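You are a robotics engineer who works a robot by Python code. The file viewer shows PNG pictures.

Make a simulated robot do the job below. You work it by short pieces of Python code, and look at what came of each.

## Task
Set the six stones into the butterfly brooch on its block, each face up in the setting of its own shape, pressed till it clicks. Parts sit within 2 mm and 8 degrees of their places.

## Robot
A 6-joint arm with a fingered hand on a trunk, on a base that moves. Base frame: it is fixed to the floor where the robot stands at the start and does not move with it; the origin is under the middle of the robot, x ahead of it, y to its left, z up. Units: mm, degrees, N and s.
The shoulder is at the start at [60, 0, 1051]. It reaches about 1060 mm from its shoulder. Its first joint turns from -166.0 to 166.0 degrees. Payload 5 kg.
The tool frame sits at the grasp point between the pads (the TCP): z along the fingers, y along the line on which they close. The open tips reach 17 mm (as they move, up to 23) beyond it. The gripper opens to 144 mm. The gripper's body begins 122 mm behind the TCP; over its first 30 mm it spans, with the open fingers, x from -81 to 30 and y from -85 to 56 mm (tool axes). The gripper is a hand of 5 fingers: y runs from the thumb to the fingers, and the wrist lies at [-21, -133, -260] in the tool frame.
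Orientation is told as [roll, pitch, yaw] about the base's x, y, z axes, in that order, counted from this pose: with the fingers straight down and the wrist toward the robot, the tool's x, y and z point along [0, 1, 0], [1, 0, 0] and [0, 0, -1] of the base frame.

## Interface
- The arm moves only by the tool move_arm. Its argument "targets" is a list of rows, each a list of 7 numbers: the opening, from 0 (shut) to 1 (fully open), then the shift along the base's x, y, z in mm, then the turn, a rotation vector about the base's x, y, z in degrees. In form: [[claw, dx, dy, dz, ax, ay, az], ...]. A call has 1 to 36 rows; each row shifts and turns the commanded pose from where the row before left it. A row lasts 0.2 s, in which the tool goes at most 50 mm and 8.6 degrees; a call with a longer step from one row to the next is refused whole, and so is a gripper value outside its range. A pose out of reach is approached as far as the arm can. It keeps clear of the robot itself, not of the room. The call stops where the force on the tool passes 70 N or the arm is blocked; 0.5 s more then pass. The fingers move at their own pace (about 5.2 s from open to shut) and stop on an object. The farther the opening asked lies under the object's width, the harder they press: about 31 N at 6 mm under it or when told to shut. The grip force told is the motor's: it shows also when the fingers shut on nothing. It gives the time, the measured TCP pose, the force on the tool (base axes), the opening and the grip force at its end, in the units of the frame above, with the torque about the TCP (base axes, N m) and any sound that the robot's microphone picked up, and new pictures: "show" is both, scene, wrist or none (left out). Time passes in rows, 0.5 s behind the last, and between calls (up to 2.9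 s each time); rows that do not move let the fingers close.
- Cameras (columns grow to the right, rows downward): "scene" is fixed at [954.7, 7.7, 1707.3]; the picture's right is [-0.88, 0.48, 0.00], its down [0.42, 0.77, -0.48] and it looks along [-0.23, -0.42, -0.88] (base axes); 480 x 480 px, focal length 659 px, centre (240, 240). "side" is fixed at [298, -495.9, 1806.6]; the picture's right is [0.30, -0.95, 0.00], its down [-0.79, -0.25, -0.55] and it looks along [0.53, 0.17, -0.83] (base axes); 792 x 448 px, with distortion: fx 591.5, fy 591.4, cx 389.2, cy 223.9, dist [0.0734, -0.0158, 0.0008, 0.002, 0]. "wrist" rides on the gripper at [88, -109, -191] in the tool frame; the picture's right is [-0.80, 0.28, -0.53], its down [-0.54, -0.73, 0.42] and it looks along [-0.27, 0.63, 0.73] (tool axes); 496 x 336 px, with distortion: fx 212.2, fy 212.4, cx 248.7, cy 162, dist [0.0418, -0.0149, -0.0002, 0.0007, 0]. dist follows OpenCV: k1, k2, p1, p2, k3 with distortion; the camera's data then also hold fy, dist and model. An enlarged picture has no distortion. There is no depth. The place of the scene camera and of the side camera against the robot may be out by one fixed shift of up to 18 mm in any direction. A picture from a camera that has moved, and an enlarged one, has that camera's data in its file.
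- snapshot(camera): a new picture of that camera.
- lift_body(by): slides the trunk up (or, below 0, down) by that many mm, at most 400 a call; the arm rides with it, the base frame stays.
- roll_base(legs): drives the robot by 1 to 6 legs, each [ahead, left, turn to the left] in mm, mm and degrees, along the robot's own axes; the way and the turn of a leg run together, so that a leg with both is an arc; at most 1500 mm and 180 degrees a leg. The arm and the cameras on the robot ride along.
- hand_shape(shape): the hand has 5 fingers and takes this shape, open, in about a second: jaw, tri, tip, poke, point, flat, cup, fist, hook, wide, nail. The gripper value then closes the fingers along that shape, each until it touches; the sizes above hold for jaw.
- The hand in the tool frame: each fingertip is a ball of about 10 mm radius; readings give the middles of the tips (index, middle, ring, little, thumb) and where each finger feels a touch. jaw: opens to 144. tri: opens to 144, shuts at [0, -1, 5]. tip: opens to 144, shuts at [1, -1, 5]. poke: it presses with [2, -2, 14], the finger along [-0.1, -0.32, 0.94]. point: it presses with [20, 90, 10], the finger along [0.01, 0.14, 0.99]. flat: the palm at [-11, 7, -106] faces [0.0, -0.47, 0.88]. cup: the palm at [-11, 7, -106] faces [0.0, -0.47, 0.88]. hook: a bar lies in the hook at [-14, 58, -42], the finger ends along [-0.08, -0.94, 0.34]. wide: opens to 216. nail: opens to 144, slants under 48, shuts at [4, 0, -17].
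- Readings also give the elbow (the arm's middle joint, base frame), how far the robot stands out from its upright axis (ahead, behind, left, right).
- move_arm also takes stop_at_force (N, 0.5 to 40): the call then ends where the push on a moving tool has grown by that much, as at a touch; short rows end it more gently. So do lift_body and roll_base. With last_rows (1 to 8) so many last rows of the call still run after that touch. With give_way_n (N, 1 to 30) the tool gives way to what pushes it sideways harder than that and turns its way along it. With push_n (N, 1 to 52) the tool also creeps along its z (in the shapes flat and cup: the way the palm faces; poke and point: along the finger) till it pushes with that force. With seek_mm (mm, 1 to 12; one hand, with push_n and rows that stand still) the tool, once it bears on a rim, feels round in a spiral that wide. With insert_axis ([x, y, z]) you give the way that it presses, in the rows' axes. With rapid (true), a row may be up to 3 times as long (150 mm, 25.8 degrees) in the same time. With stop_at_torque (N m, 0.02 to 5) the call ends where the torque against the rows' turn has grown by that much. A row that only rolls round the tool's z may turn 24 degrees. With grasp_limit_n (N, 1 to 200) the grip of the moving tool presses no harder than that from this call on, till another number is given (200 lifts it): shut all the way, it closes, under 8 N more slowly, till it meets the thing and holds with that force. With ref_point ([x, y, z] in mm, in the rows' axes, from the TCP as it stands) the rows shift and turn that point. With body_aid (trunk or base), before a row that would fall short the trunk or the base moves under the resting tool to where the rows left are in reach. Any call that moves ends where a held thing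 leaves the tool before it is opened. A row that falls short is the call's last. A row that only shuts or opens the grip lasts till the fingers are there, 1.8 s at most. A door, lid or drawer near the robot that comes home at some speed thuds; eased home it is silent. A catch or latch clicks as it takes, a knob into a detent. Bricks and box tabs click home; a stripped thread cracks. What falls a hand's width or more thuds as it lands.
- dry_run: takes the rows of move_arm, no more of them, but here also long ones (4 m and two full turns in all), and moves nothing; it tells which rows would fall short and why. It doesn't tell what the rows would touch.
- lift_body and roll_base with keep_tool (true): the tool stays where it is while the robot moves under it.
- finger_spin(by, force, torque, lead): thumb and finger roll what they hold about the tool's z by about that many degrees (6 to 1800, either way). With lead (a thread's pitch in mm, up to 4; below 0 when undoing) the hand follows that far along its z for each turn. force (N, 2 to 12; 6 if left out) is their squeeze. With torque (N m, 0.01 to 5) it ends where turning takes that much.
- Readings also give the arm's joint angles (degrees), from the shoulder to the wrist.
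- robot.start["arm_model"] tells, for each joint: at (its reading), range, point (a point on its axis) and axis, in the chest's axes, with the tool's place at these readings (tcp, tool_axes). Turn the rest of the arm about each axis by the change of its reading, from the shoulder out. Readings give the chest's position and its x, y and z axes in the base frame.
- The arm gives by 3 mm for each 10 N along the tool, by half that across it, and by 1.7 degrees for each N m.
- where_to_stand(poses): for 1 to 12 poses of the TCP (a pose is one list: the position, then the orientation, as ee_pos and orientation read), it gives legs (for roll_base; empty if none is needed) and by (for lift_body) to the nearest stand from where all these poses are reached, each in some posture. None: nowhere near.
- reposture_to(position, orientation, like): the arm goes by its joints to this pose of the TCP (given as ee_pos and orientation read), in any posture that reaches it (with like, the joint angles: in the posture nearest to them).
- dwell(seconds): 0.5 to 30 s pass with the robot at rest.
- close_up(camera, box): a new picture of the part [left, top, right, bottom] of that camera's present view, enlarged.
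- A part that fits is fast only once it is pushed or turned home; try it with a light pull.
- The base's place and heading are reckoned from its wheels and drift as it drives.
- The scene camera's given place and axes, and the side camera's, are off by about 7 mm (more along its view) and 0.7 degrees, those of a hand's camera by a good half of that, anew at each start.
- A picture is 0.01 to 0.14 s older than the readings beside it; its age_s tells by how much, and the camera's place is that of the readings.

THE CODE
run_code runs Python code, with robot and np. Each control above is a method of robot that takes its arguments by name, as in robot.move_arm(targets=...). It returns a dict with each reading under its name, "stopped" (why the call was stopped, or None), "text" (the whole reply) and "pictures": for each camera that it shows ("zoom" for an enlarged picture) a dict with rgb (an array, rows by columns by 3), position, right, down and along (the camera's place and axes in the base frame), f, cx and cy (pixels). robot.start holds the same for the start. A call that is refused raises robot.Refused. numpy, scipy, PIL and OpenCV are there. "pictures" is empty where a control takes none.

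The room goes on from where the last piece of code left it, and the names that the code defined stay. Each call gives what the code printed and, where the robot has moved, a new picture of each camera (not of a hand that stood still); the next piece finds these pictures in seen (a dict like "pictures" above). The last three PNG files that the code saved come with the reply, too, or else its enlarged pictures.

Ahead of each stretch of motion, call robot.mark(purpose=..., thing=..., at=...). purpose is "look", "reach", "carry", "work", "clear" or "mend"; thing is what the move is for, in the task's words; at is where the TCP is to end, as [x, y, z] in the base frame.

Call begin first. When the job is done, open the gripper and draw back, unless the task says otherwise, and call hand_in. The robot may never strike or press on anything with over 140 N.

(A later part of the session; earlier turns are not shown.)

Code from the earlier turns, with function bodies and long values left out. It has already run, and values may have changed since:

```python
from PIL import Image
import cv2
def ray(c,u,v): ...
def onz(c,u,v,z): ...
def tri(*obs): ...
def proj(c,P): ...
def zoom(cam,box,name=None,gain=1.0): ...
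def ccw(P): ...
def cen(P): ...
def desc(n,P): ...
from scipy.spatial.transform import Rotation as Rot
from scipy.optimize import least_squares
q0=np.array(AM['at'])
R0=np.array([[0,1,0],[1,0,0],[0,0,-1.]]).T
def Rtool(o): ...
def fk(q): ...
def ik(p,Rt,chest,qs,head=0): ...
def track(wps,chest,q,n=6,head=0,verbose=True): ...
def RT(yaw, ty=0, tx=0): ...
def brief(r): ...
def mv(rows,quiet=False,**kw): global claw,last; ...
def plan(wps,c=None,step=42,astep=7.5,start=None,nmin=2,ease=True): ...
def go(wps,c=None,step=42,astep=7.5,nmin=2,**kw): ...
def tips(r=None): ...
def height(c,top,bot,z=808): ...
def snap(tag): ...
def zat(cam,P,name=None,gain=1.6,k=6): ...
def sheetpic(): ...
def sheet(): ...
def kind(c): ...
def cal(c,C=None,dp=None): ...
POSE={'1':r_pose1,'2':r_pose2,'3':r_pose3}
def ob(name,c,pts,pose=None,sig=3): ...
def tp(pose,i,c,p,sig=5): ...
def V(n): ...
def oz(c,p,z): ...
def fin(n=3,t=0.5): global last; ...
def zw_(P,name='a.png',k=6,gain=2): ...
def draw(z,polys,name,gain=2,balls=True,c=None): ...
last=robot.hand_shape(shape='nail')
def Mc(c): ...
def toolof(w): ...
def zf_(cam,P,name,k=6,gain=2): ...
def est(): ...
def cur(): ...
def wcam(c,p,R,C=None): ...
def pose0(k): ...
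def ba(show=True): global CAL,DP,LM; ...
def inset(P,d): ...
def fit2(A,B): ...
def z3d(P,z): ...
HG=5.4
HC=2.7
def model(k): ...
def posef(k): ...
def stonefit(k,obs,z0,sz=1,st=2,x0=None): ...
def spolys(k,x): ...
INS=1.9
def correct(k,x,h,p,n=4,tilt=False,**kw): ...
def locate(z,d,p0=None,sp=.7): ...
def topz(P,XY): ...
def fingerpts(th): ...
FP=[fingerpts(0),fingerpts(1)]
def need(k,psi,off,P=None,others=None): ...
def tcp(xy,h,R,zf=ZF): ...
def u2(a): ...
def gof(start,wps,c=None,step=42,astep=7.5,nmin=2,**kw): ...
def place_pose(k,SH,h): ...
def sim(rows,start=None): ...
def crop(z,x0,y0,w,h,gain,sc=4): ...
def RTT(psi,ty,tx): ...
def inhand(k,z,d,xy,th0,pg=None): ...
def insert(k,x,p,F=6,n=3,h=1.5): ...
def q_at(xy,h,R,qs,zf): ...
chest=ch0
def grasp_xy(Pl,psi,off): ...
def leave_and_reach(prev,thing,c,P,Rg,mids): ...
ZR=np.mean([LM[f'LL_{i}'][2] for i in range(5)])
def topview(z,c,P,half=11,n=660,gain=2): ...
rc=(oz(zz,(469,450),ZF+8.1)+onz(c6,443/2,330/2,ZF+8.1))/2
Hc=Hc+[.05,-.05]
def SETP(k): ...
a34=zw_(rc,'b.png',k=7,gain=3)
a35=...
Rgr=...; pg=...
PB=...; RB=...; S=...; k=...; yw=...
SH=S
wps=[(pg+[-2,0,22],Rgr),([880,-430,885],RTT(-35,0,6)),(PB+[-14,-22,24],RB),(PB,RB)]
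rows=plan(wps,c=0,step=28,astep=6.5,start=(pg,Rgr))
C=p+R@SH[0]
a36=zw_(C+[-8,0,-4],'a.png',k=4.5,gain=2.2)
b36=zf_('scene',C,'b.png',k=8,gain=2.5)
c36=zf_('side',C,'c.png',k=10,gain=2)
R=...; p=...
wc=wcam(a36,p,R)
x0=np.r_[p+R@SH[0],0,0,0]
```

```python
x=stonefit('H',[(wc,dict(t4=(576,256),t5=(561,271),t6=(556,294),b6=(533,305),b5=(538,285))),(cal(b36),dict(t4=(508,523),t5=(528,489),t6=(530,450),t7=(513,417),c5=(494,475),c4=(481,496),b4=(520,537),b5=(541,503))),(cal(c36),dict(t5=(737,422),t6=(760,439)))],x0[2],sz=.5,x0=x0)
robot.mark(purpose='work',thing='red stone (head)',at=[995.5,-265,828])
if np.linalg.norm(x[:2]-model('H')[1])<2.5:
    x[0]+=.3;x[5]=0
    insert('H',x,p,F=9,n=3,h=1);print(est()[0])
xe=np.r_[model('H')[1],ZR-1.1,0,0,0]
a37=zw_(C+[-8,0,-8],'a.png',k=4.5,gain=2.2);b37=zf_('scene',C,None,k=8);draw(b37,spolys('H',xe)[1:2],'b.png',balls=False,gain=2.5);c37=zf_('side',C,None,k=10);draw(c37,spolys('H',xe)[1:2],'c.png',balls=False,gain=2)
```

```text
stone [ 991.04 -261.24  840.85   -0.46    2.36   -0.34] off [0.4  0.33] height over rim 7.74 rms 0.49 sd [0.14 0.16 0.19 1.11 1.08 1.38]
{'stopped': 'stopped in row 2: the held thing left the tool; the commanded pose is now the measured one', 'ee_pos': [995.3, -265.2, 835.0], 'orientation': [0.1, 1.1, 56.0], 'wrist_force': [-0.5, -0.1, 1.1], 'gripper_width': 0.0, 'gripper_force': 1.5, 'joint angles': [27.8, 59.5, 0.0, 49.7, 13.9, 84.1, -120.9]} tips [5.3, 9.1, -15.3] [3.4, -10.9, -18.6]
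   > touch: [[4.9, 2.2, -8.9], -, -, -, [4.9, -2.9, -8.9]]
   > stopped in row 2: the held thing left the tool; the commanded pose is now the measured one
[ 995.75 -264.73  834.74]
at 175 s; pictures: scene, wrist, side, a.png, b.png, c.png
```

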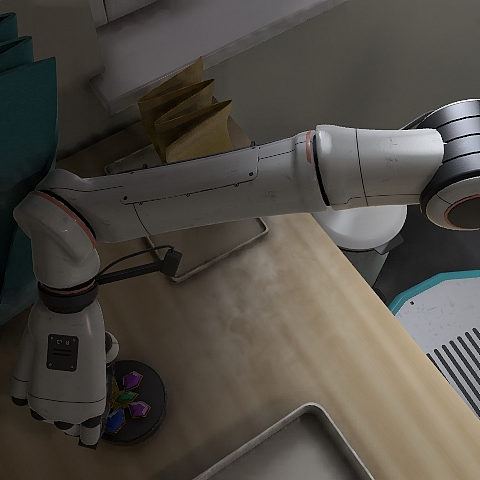

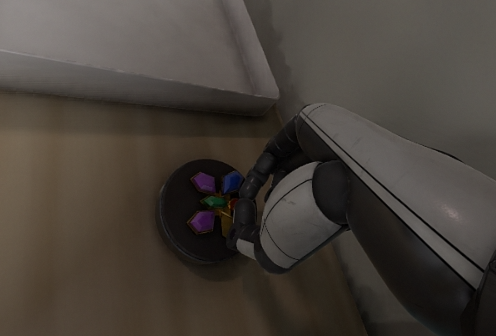

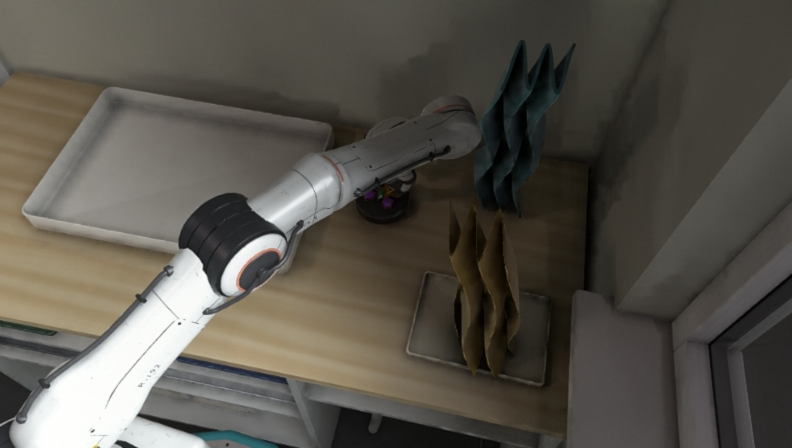

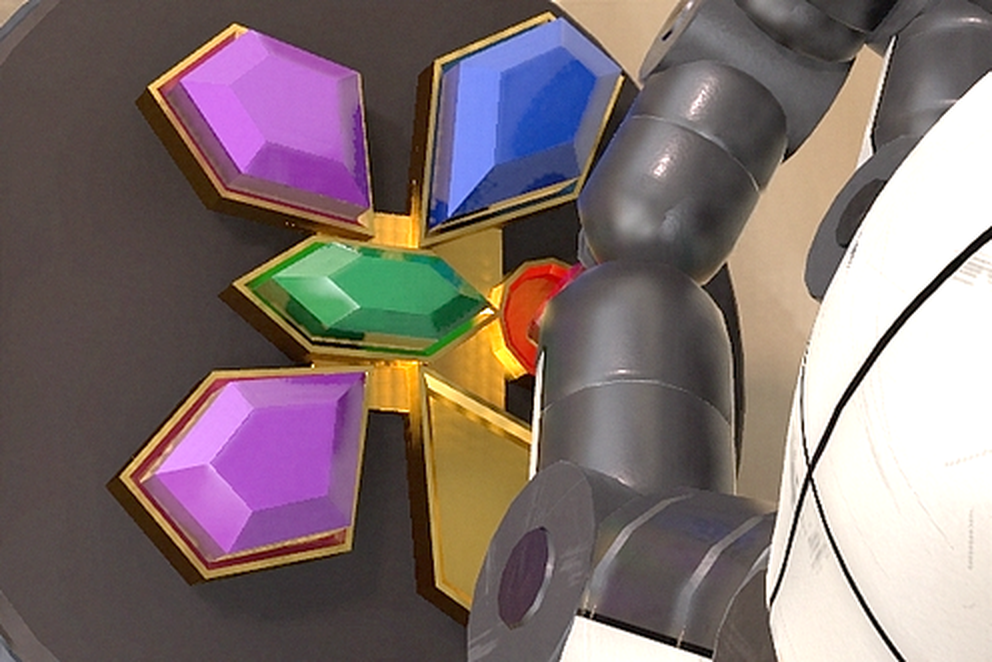

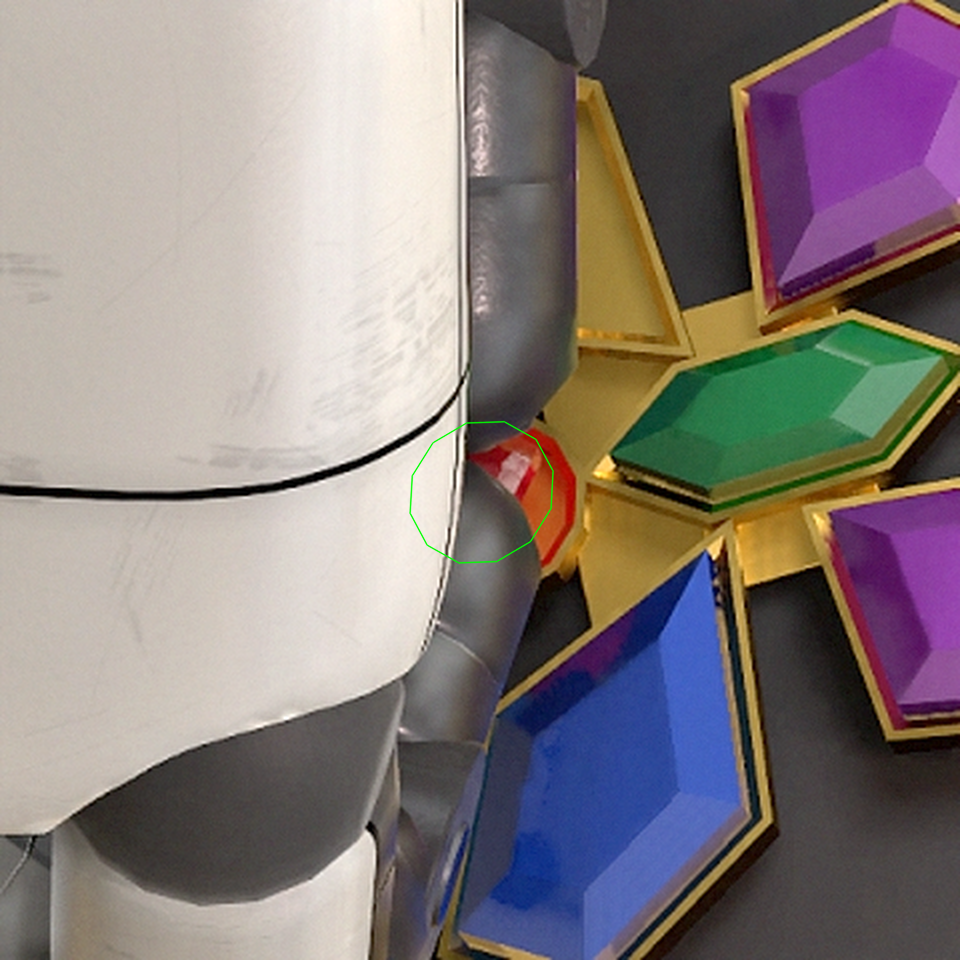

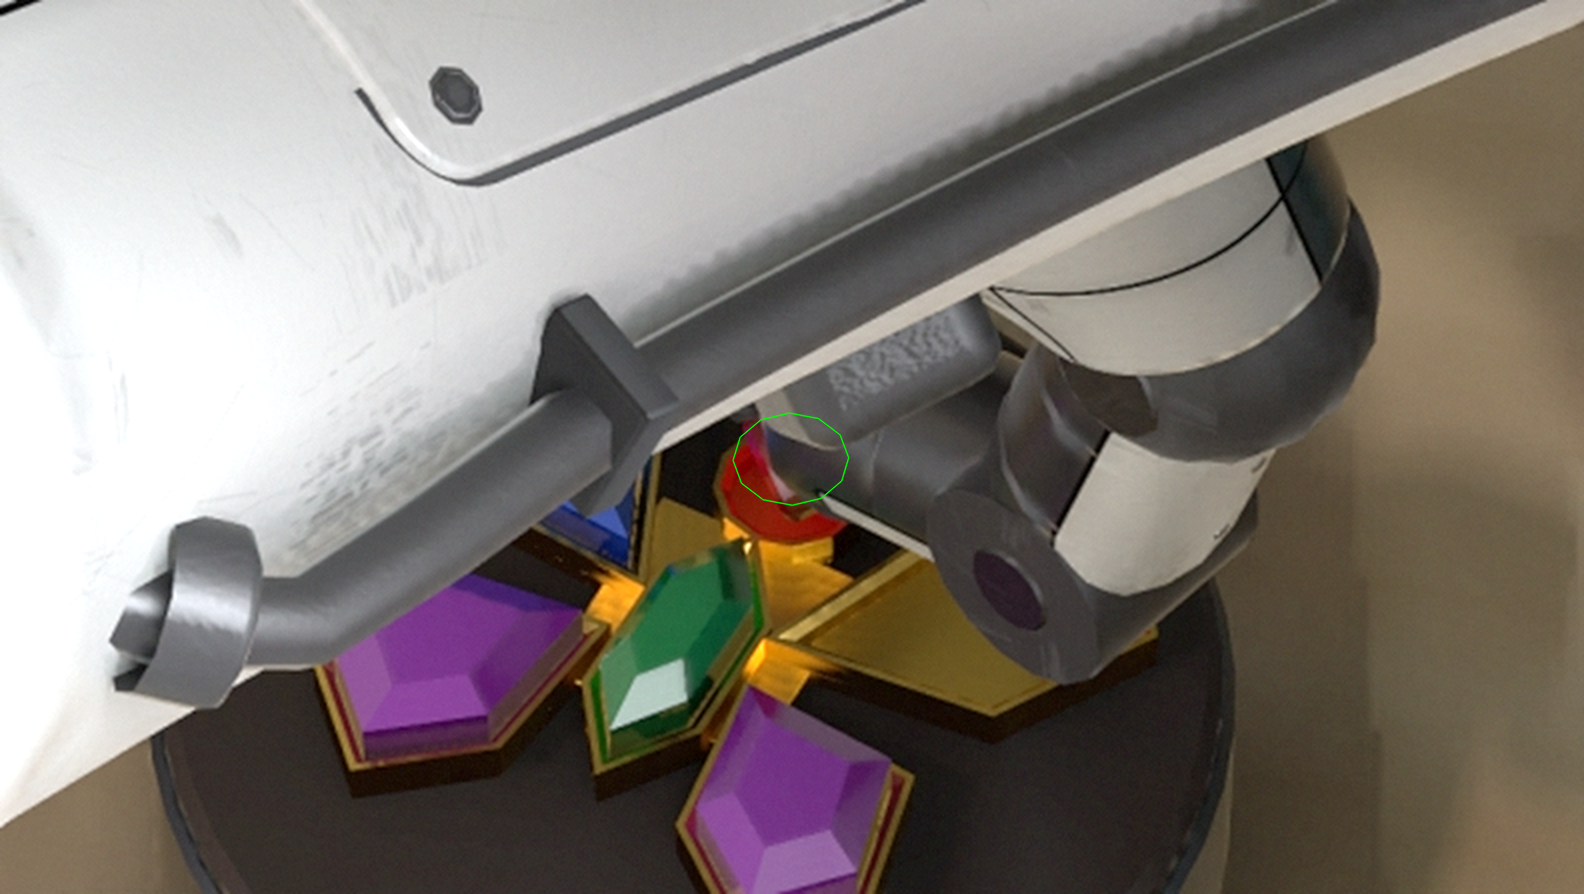

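```python
Hp=np.r_[Hc,ZR+4]
a38=zw_(Hp,None,k=8);b38=zf_('scene',Hp,None,k=10);c38=zf_('side',Hp,None,k=14)
Image.fromarray(crop(a38,376,211,240,240,2.2,4)).save('a.png');Image.fromarray(crop(b38,380,360,240,240,2.5,4)).save('b.png');Image.fromarray(crop(c38,660,330,240,240,2.5,4)).save('c.png')
```

```text
at 175 s; pictures: a.png, b.png, c.png
```

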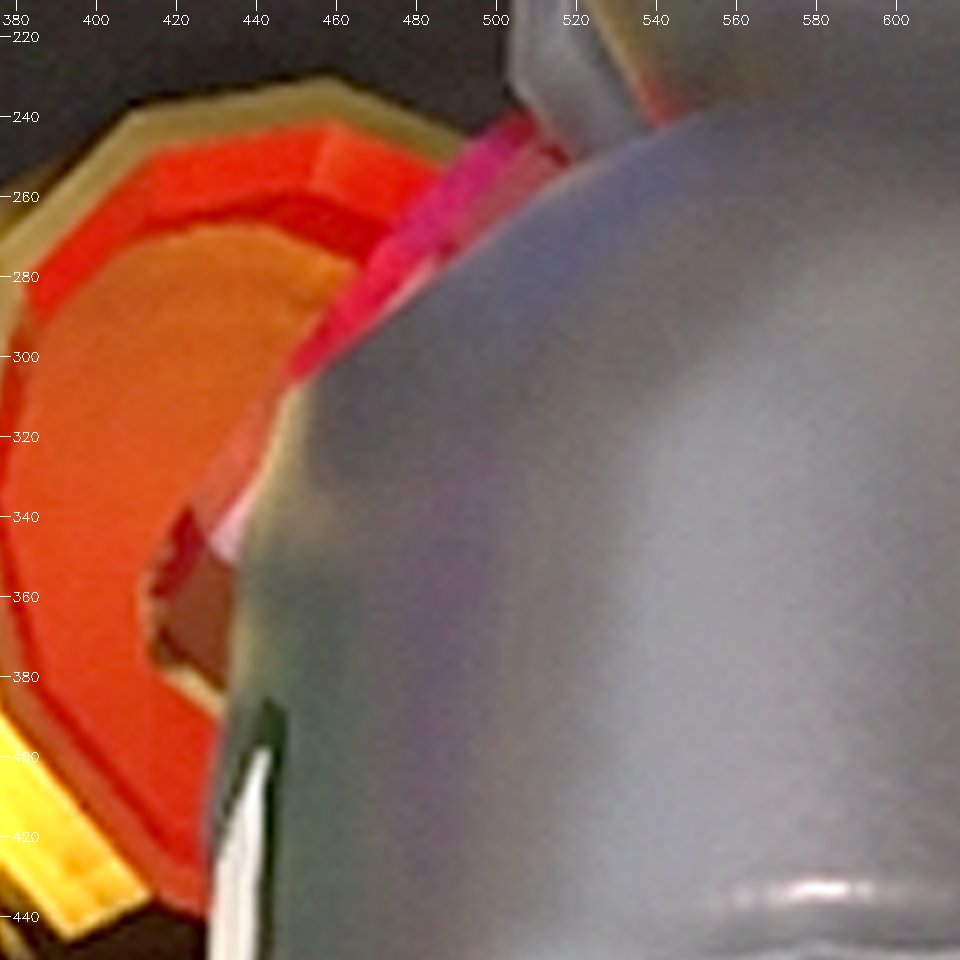

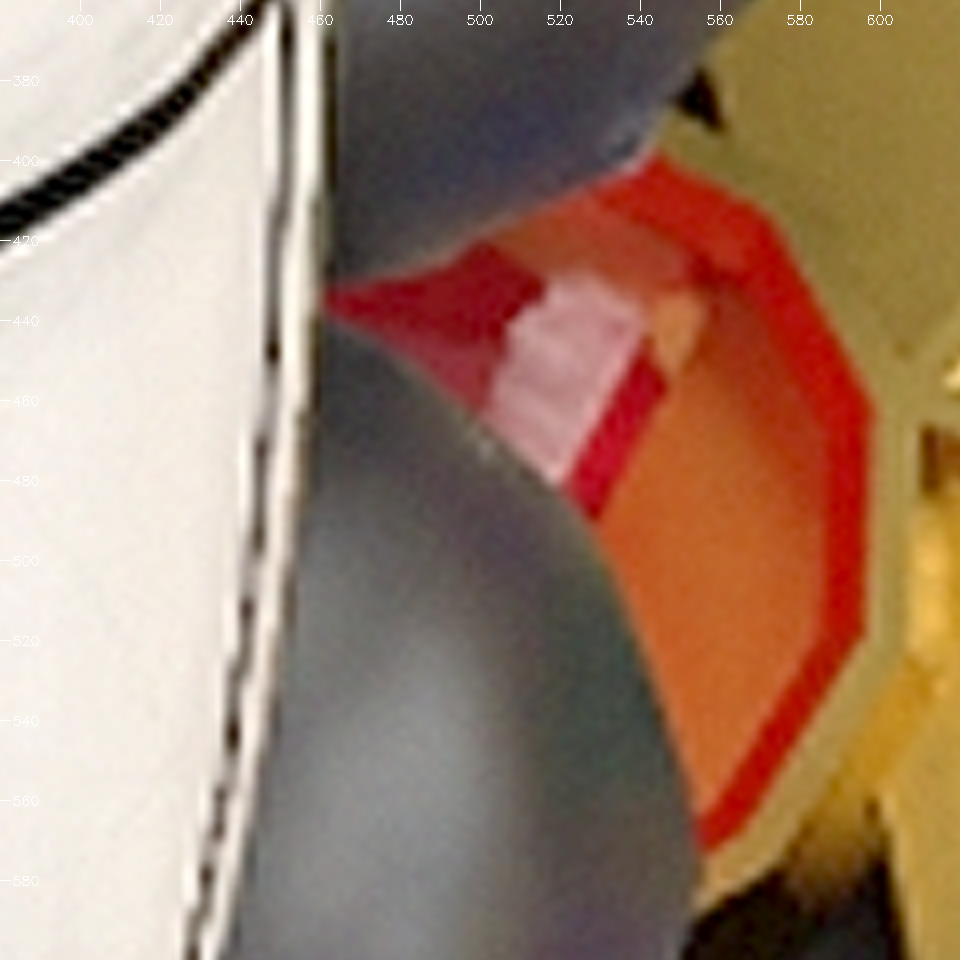

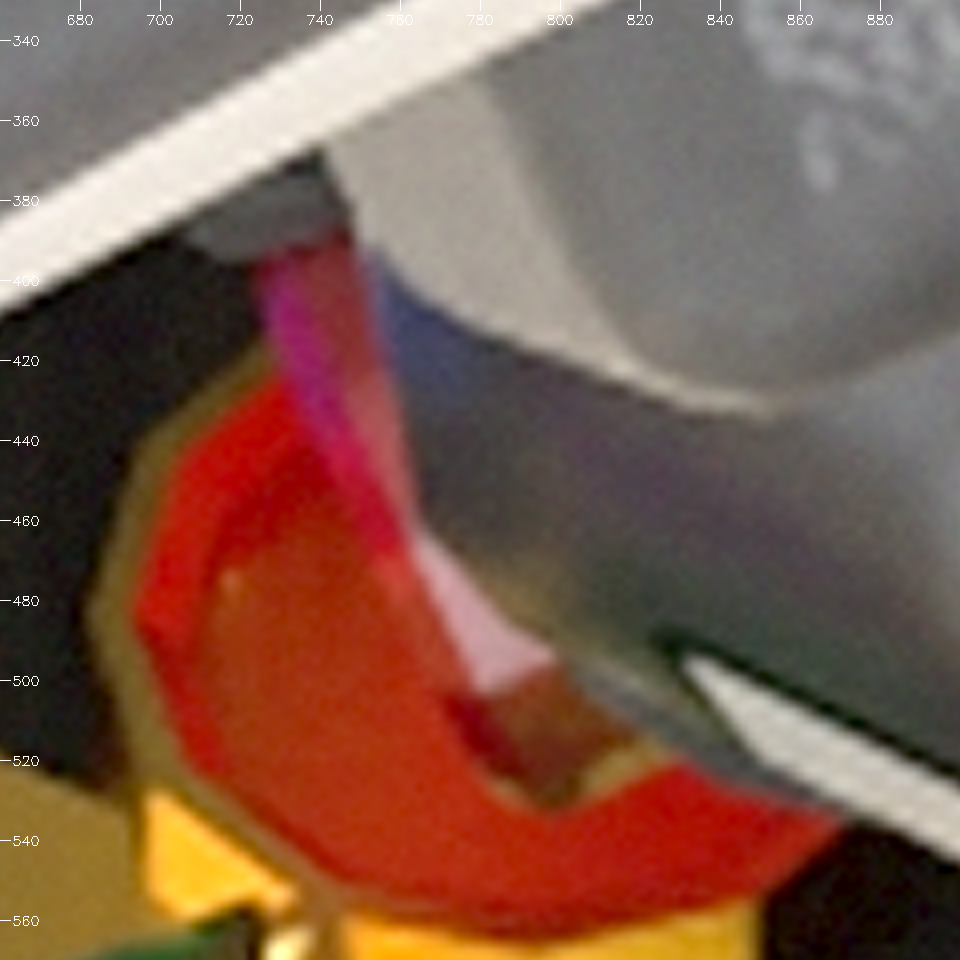

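```python
p,R=locate(a37,dict(LL_3=(234,24),LL_2=(149,89),LL_1=(221,195),LU_1=(434,60),LU_2=(549,11),LU_4=(577,197),B_3=(233,284),RL_3=(120,476),RL_2=(204,581),RL_1=(351,552),RL_4=(212,370)));wc=wcam(a38,p,R);pH=p.copy()
def t3(*o): return tri(*[(c,u/2,v/2) for c,(u,v) in o])
cs,cb=cal(c38),cal(b38)
print(t3((cs,(777,503)),(cb,(543,440)),(wc,(429,347))))
print(t3((cs,(762,463)),(cb,(520,482))),t3((cs,(762,463)),(cb,(520,482)),(wc,(452,307))))
print(t3((cs,(797,530)),(wc,(415,376))))
print('touch',p+R@[4.9,2.2,-8.9],p+R@[4.9,-2.9,-8.9],'setting',Hc,ZR)
mH,_=model('H')
def fitfree(obs,R0_,c0,floor=None):
    def f(x):
        Rr=Rot.from_rotvec(x[3:]).as_matrix()@R0_;res=[]
        for cam,d in obs:
            for n,uv in d.items(): res+=list((proj(cam,Rr@mH[n]+x[:3])[0]*2-uv)/2.5)
        return res+list(x[3:]/.6)
    r=least_squares(f,np.r_[c0,0,0,0]);return r.x[:3],Rot.from_rotvec(r.x[3:]).as_matrix()@R0_,np.sqrt(np.mean(r.fun**2))
n=np.r_[u2(-52),0];best=[]
for k in range(12):
    for sg in(1,-1):
        R0_=np.c_[[0,0,1.],np.cross(n,[0,0,1.]),n];a,b,c_=[f'b{(k+sg*i)%12}' for i in(-1,0,1)]
        c,Rr,e=fitfree([(cs,{a:(762,463),b:(777,503),c_:(797,530)}),(cb,{b:(543,440),a:(520,482)}),(wc,{b:(429,347),c_:(415,376)})],R0_,[990,-260,838]);best.append((e,c,Rr))
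best.sort(key=lambda t:t[0]);e,cS,RS=best[0];print(e,cS,RS[:,2])
SP=[np.array([RS@mH[f'{a}{i}']+cS for i in range(12)]) for a in 'btc'];print([ (q[:,2].min().round(1),q[:,2].max().round(1)) for q in SP])
draw(a38,SP,'a.png',c=wc,balls=False);draw(b38,SP,'b.png',balls=False);draw(c38,SP,'c.png',balls=False)
```

```text
tool [ 996.19 -264.65  834.69] shift [ 0.44  0.08 -0.05 -0.02  0.   -0.02] res [ 0.36 -0.03 -1.94 -1.58  0.61  1.58  1.18  0.88 -0.19  1.55  0.63  0.26 -0.42 -0.65 -1.27  0.82  1.97 -2.29  0.26 -1.91 -0.58  1.8 ]
(array([ 985.9, -262.3,  836.5]), [0.3, 0.2, 0.3])
(array([ 988.3, -260.1,  837.7]), [0.1, 0.1]) (array([ 988.2, -260.1,  837.3]), [0.3, 0.3, 0.5])
(array([ 984.4, -264.1,  836.1]), [0.1, 0.1])
touch [ 993.49 -259.97  843.57] [ 990.63 -264.19  843.67] setting [ 990.64 -261.57] 833.104296521384
0.9071156943844126 [ 986.06 -263.    842.24] [ 0.69 -0.72 -0.1 ]
[(np.float64(836.3), np.float64(848.1)), (np.float64(835.8), np.float64(847.6)), (np.float64(837.9), np.float64(845.0))]
at 175 s; pictures: a.png, b.png, c.png
```

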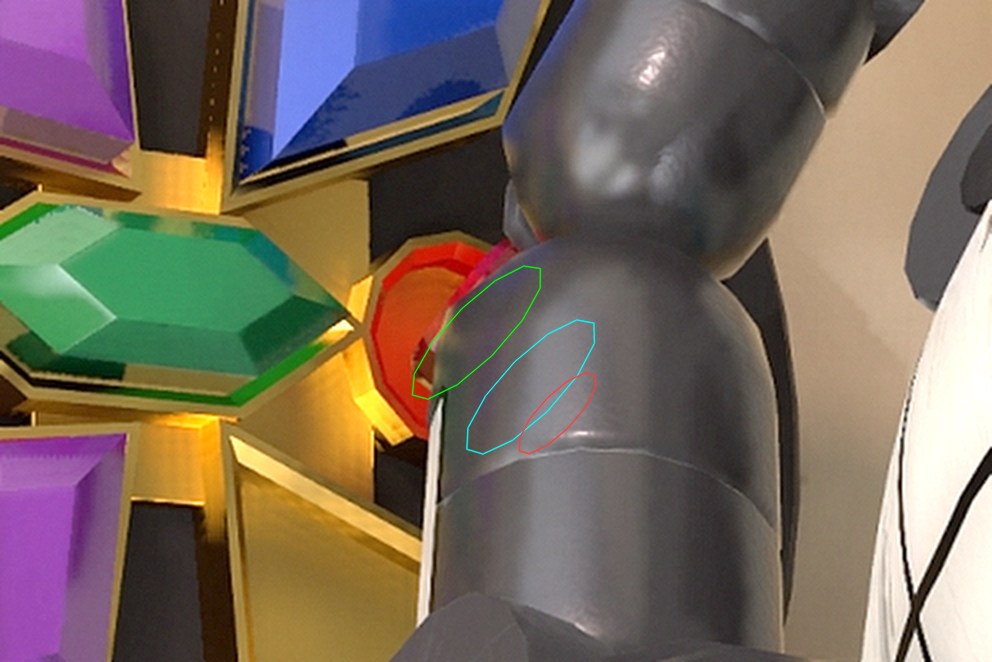

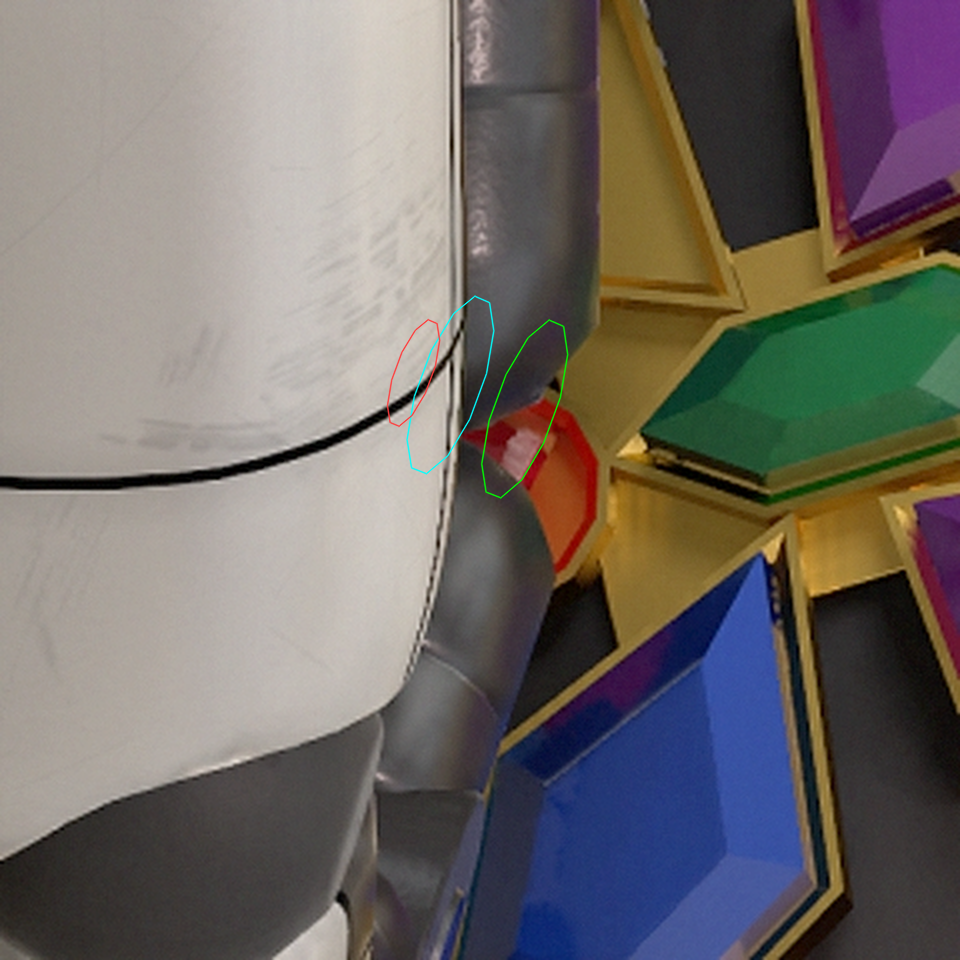

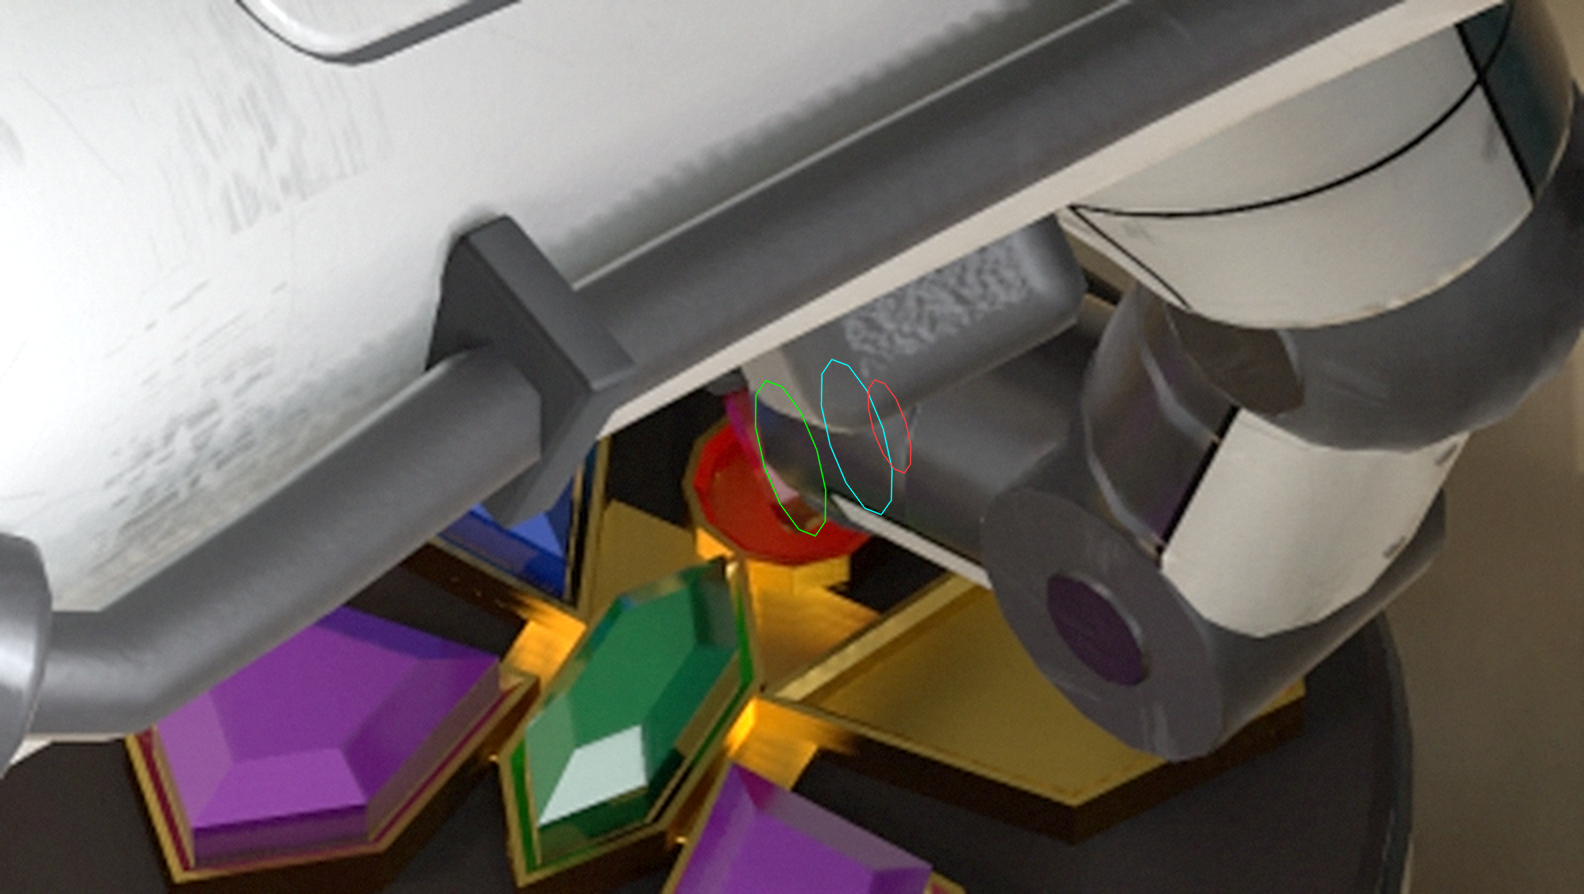

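```python
from scipy.spatial import ConvexHull
VH=np.array([mH[f'{a}{i}'] for a in 'btc' for i in range(12)])-[0,0,3.5];EQ=ConvexHull(VH).equations
sil=[(cs,np.array([(726,400),(730,425),(745,455),(772,508),(785,525),(797,532),(822,522)])),(cb,np.array([(530,492),(548,456)])),(wc,np.array([(497,243),(480,260),(466,280),(447,305),(424,337),(412,358),(414,376),(430,388)]))]
TP=np.array([p+R@[4.9,2.2,-8.9],p+R@[4.9,-2.9,-8.9]])
def fs(x):
    Rr=Rot.from_rotvec(x[3:]).as_matrix();W=VH@Rr.T+x[:3];res=[]
    for c,pts in sil:
        eq=ConvexHull(proj(c,W)*2).equations;res.append((pts@eq[:,:2].T+eq[:,2]).max(1)/3)
    res.append((((TP-x[:3])@Rr)@EQ[:,:3].T+EQ[:,3]).max(1)/1.0);res.append([max(0,ZR-1.6-W[:,2].min())/.3])
    return np.concatenate(res)
rng=np.random.default_rng(0);sol=[]
for i in range(150):
    r=least_squares(fs,np.r_[990.6+rng.normal(),-262+rng.normal(),838+rng.normal(),Rot.random(random_state=i).as_rotvec()],max_nfev=40);sol.append((r.cost,r.x))
sol.sort(key=lambda t:t[0])
for cst,x_ in sol[:30]:
    Rr=Rot.from_rotvec(x_[3:]).as_matrix();W=VH@Rr.T+x_[:3];print(round(cst,1),x_[:3],'axis',Rr[:,2],'tool',R.T@Rr[:,2],'z',W[:,2].min().round(1),W[:,2].max().round(1))
def wire(z,c,x_,box,gain):
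    Rr=Rot.from_rotvec(x_[3:]).as_matrix();W=VH@Rr.T+x_[:3];im=crop(z,*box,gain,3);uv=((proj(c,W)*2-box[:2])*3).astype(np.int32)
    F=[list(range(11,-1,-1)),list(range(24,36))]+[[o+i,o+(i+1)%12,o+12+(i+1)%12,o+12+i] for o in(0,12) for i in range(12)]
    for f in F:
        if np.cross(W[f[1]]-W[f[0]],W[f[2]]-W[f[1]])@(c['position']-W[f[0]])>0: cv2.polylines(im,[uv[f]],True,(0,255,0),1,cv2.LINE_AA)
    return im
def show(x_): return np.hstack([wire(a38,wc,x_,(376,211,200,200),2.2),wire(b38,cb,x_,(400,370,200,200),2.5),wire(c38,cs,x_,(690,350,200,200),2.5)])
Image.fromarray(np.vstack([show(sol[i][1]) for i in(0,1)])).save('a.png')
```

```text
1.6 [ 990.56 -262.36  838.26] axis [ 0.55 -0.76  0.34] tool [-0.88 -0.33 -0.34] z 831.5 844.5
1.6 [ 990.56 -262.36  838.26] axis [ 0.55 -0.76  0.34] tool [-0.88 -0.33 -0.34] z 831.5 844.5
1.6 [ 990.56 -262.36  838.26] axis [ 0.55 -0.76  0.34] tool [-0.88 -0.33 -0.34] z 831.5 844.5
1.6 [ 990.56 -262.36  838.26] axis [ 0.55 -0.76  0.34] tool [-0.88 -0.33 -0.34] z 831.5 844.5
1.6 [ 990.56 -262.36  838.26] axis [ 0.55 -0.76  0.34] tool [-0.88 -0.33 -0.34] z 831.5 844.5
1.6 [ 990.56 -262.36  838.26] axis [ 0.55 -0.76  0.34] tool [-0.88 -0.33 -0.34] z 831.5 844.5
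1.6 [ 990.56 -262.36  838.26] axis [ 0.55 -0.76  0.34] tool [-0.88 -0.33 -0.34] z 831.5 844.5
1.6 [ 990.56 -262.36  838.26] axis [ 0.55 -0.76  0.34] tool [-0.88 -0.33 -0.34] z 831.5 844.5
1.6 [ 990.56 -262.36  838.26] axis [ 0.55 -0.76  0.34] tool [-0.88 -0.33 -0.34] z 831.5 844.5
1.6 [ 990.56 -262.37  838.26] axis [ 0.55 -0.76  0.34] tool [-0.88 -0.33 -0.34] z 831.5 844.5
1.6 [ 990.56 -262.36  838.26] axis [ 0.55 -0.76  0.34] tool [-0.88 -0.33 -0.34] z 831.5 844.5
1.6 [ 990.56 -262.36  838.26] axis [ 0.55 -0.76  0.34] tool [-0.88 -0.33 -0.34] z 831.5 844.5
1.8 [ 990.71 -262.49  838.33] axis [ 0.53 -0.76  0.38] tool [-0.86 -0.34 -0.38] z 831.5 844.6
1.9 [ 990.69 -262.47  838.31] axis [ 0.53 -0.76  0.37] tool [-0.87 -0.34 -0.37] z 831.5 844.5
1.9 [ 990.69 -262.47  838.31] axis [ 0.53 -0.76  0.37] tool [-0.87 -0.34 -0.37] z 831.5 844.5
1.9 [ 990.69 -262.47  838.31] axis [ 0.53 -0.76  0.37] tool [-0.87 -0.34 -0.37] z 831.5 844.5
1.9 [ 990.69 -262.47  838.31] axis [ 0.53 -0.76  0.37] tool [-0.87 -0.34 -0.37] z 831.5 844.5
2.7 [ 990.29 -262.06  837.98] axis [ 0.63 -0.73  0.26] tool [-0.93 -0.25 -0.26] z 831.4 844.1
3.2 [ 989.94 -262.16  838.67] axis [ 0.62 -0.75  0.24] tool [-0.93 -0.27 -0.24] z 832.1 844.9
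3.2 [ 989.94 -262.16  838.67] axis [ 0.62 -0.75  0.24] tool [-0.93 -0.27 -0.24] z 832.1 844.9
3.2 [ 989.85 -262.62  839.38] axis [ 0.69 -0.71  0.12] tool [-0.97 -0.2  -0.12] z 833.1 845.5
3.2 [ 989.83 -262.62  839.4 ] axis [ 0.69 -0.71  0.13] tool [-0.97 -0.2  -0.13] z 833.1 845.5
3.2 [ 989.86 -262.61  839.35] axis [ 0.69 -0.71  0.12] tool [-0.97 -0.2  -0.12] z 833.1 845.4
3.2 [ 989.87 -262.61  839.34] axis [ 0.69 -0.71  0.12] tool [-0.97 -0.2  -0.12] z 833.0 845.4
3.2 [ 989.88 -262.61  839.33] axis [ 0.69 -0.71  0.12] tool [-0.97 -0.2  -0.12] z 833.0 845.4
3.2 [ 989.91 -262.6   839.28] axis [ 0.69 -0.71  0.12] tool [-0.97 -0.2  -0.12] z 833.0 845.4
3.2 [ 989.78 -262.64  839.47] axis [ 0.69 -0.71  0.13] tool [-0.97 -0.2  -0.13] z 833.2 845.6
3.2 [ 989.78 -262.64  839.48] axis [ 0.69 -0.71  0.13] tool [-0.97 -0.2  -0.13] z 833.2 845.6
3.2 [ 989.93 -262.59  839.25] axis [ 0.69 -0.71  0.12] tool [-0.97 -0.2  -0.12] z 833.0 845.3
3.2 [ 989.94 -262.59  839.24] axis [ 0.69 -0.71  0.12] tool [-0.97 -0.2  -0.12] z 832.9 845.3
at 175 s; pictures: a.png
```

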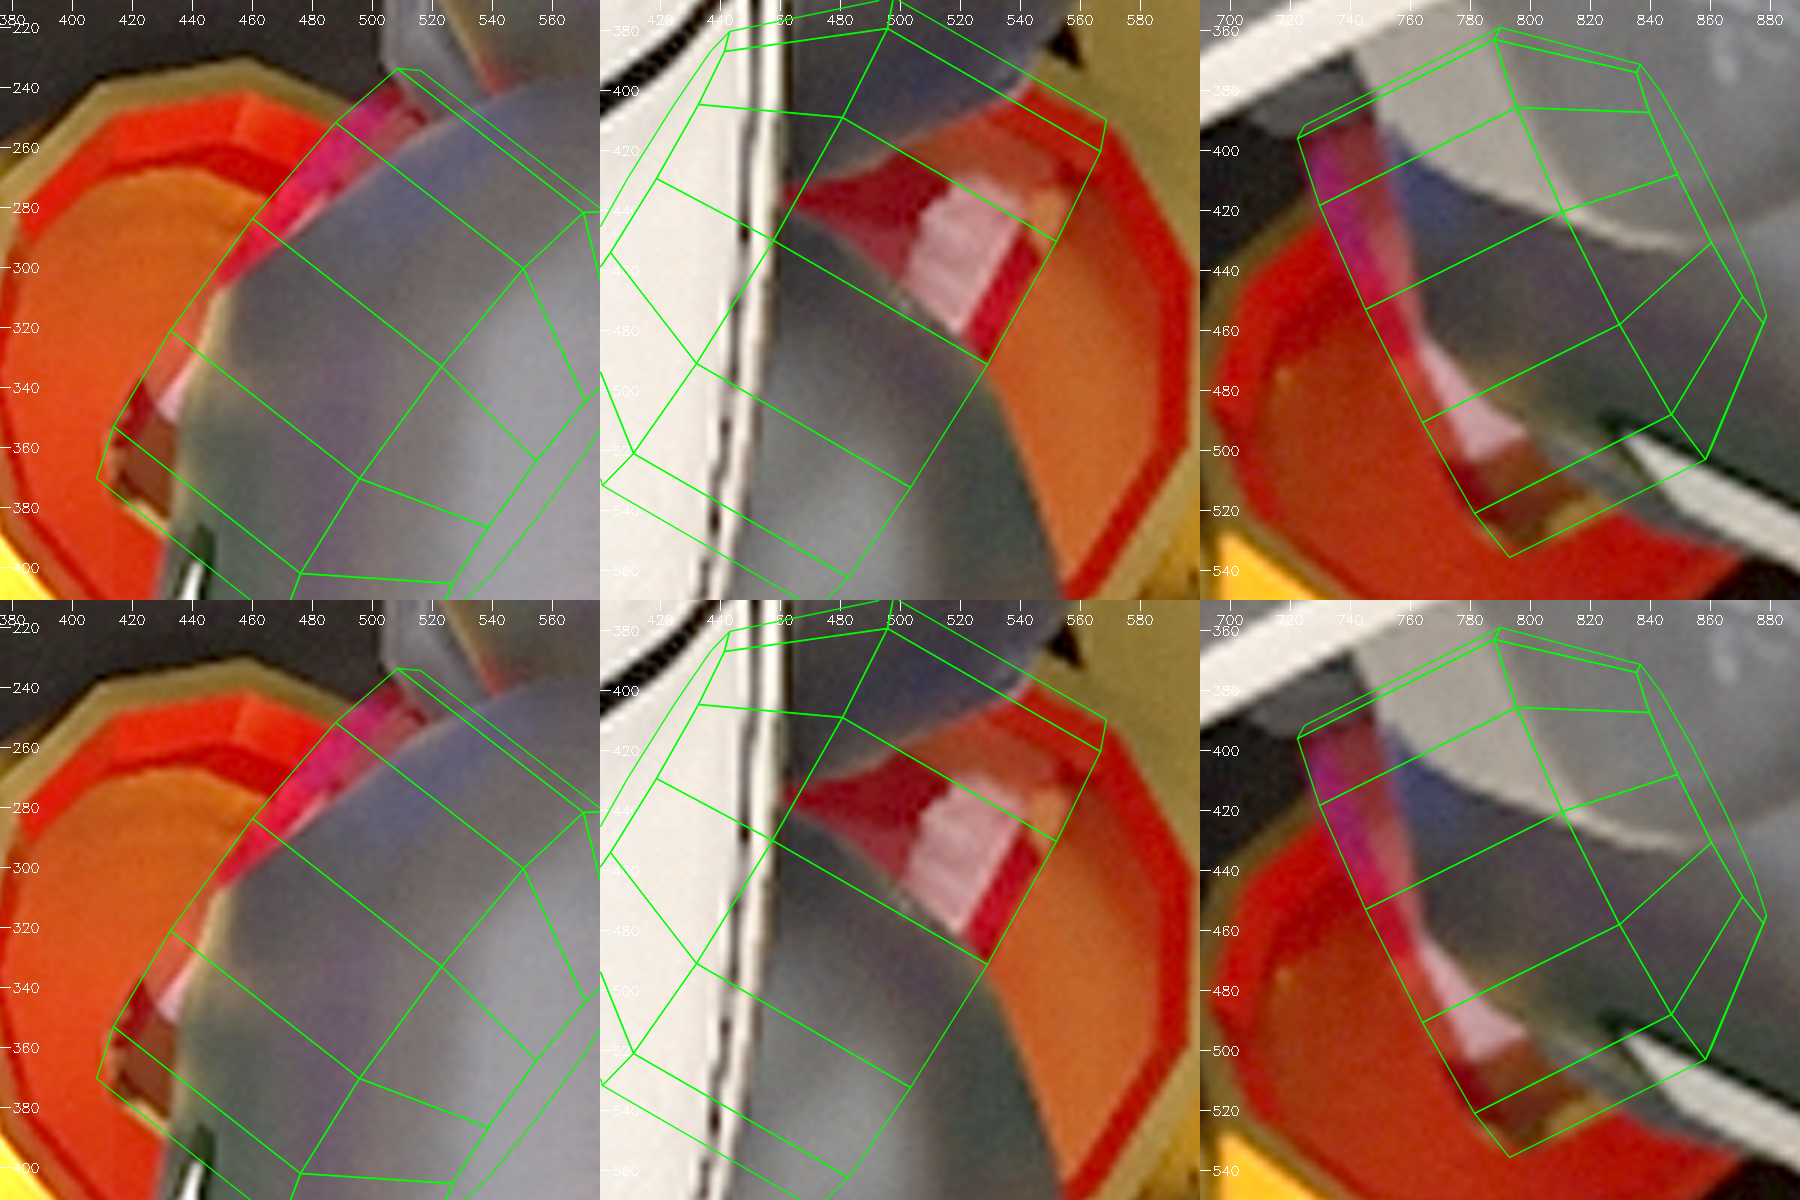

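```python
PH=np.array([990.6,-262.4,838.3])
zA=zw_(PH,'a.png',5,2);zB=zf_('scene',PH,'b.png',6,2);zC=zf_('side',PH,'c.png',6,2)
print(HG,HC,INS,[f.shape for f in FP])
```

```text
5.4 2.7 1.9 [(340, 3), (417, 3)]
at 175 s; pictures: a.png, b.png, c.png
```

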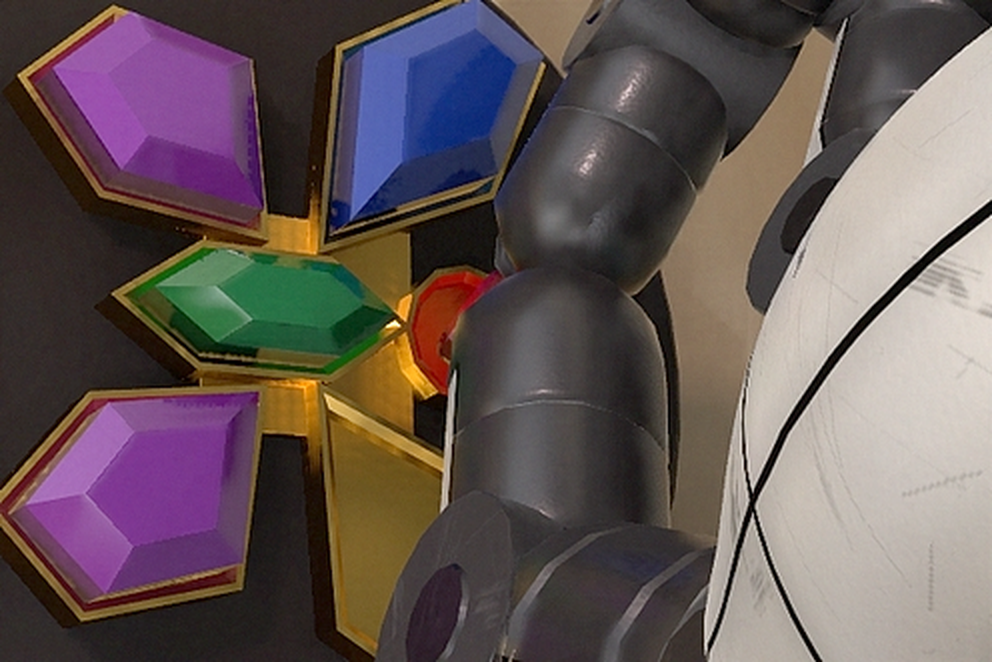

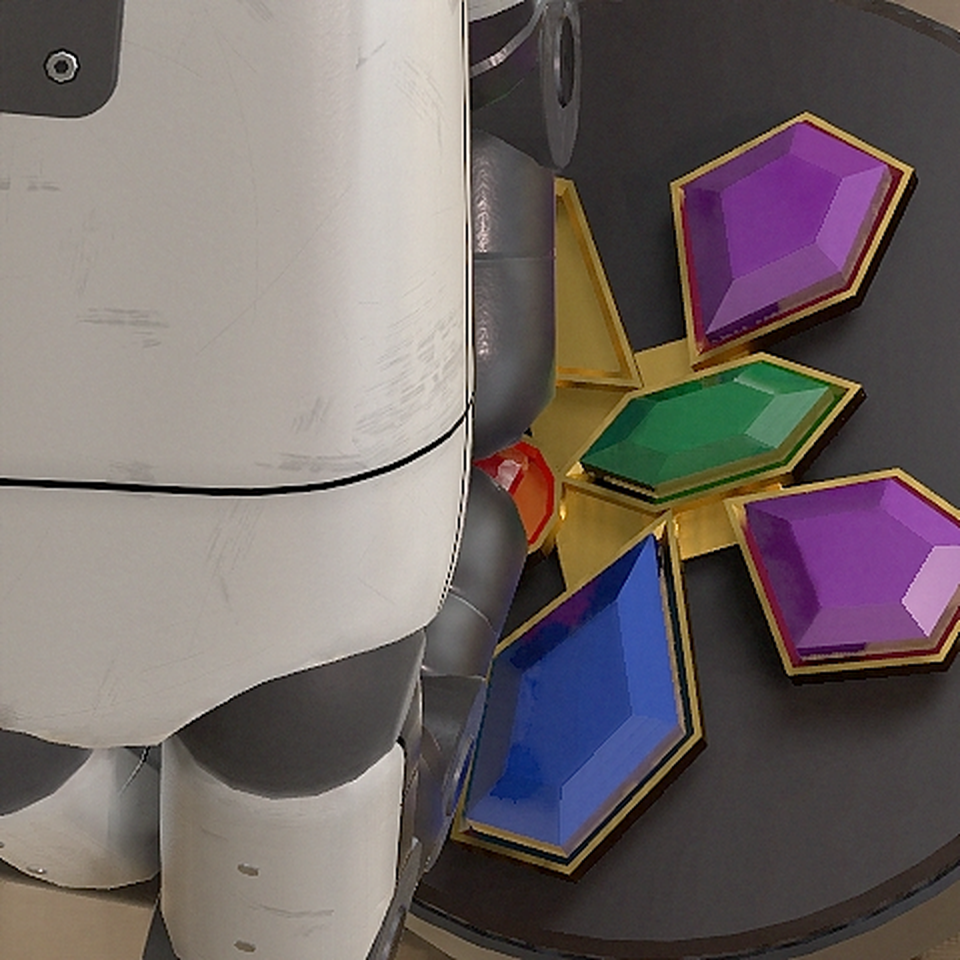

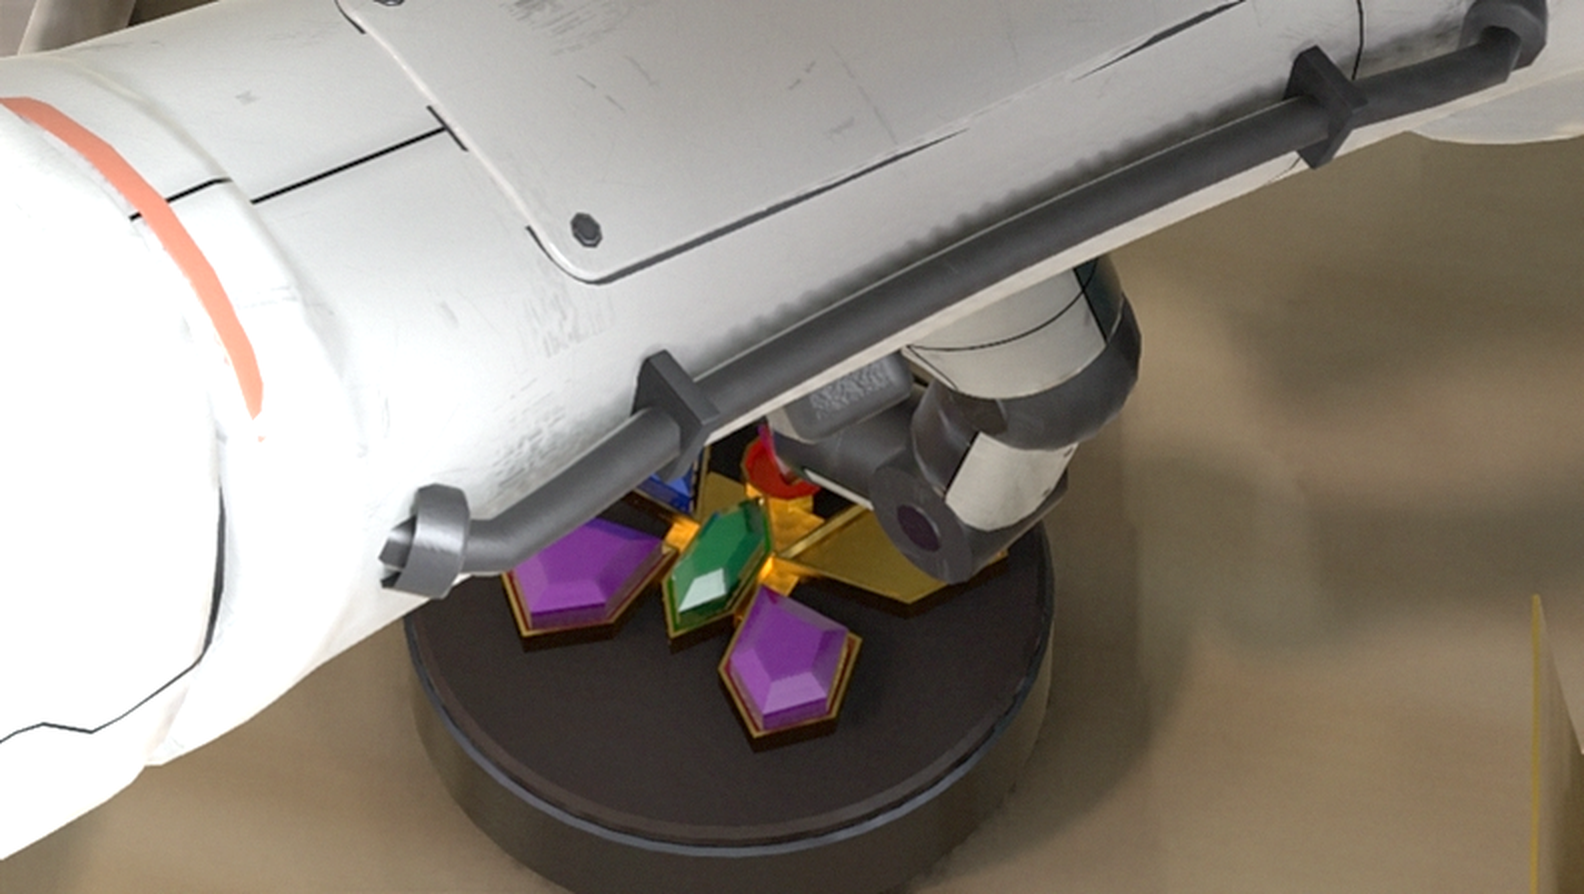

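```python
for k,v in POSE.items():
    if v.get('shape')=='nail': print(k,v['gripper_width'],v['fingertips'][0],v['fingertips'][4],v['touch'])
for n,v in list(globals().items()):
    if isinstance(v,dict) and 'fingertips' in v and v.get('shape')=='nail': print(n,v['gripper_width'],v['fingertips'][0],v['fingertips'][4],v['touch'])
print([ (j['range']) for j in robot.start['arm_model']['joints']] if 'joints' in robot.start['arm_model'] else robot.start['arm_model'])
q0=np.array(last['joint angles'])
for psi in (4.3,34.3,49,64.3):
    for ty in (-45,-30,-15,0,15,30,45):
        R=RT(psi,ty);p=np.r_[Hc,842]-R@np.array([4.3,-1,-16]);q,e=ik(p,R,chest,q0,0.2);print(psi,ty,q.round(0),np.round(e,2))
for k in ('RU','LU','B'):
    P=SETP(k)[:,:2]-Hc;print(k,np.c_[np.hypot(*P.T),np.degrees(np.arctan2(P[:,1],P[:,0]))].round(1).tolist())
```

```text
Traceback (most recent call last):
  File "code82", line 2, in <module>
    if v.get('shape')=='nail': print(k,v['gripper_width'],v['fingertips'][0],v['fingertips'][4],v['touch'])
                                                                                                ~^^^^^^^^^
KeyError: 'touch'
at 175 s; pictures: none, as the robot has not moved
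```

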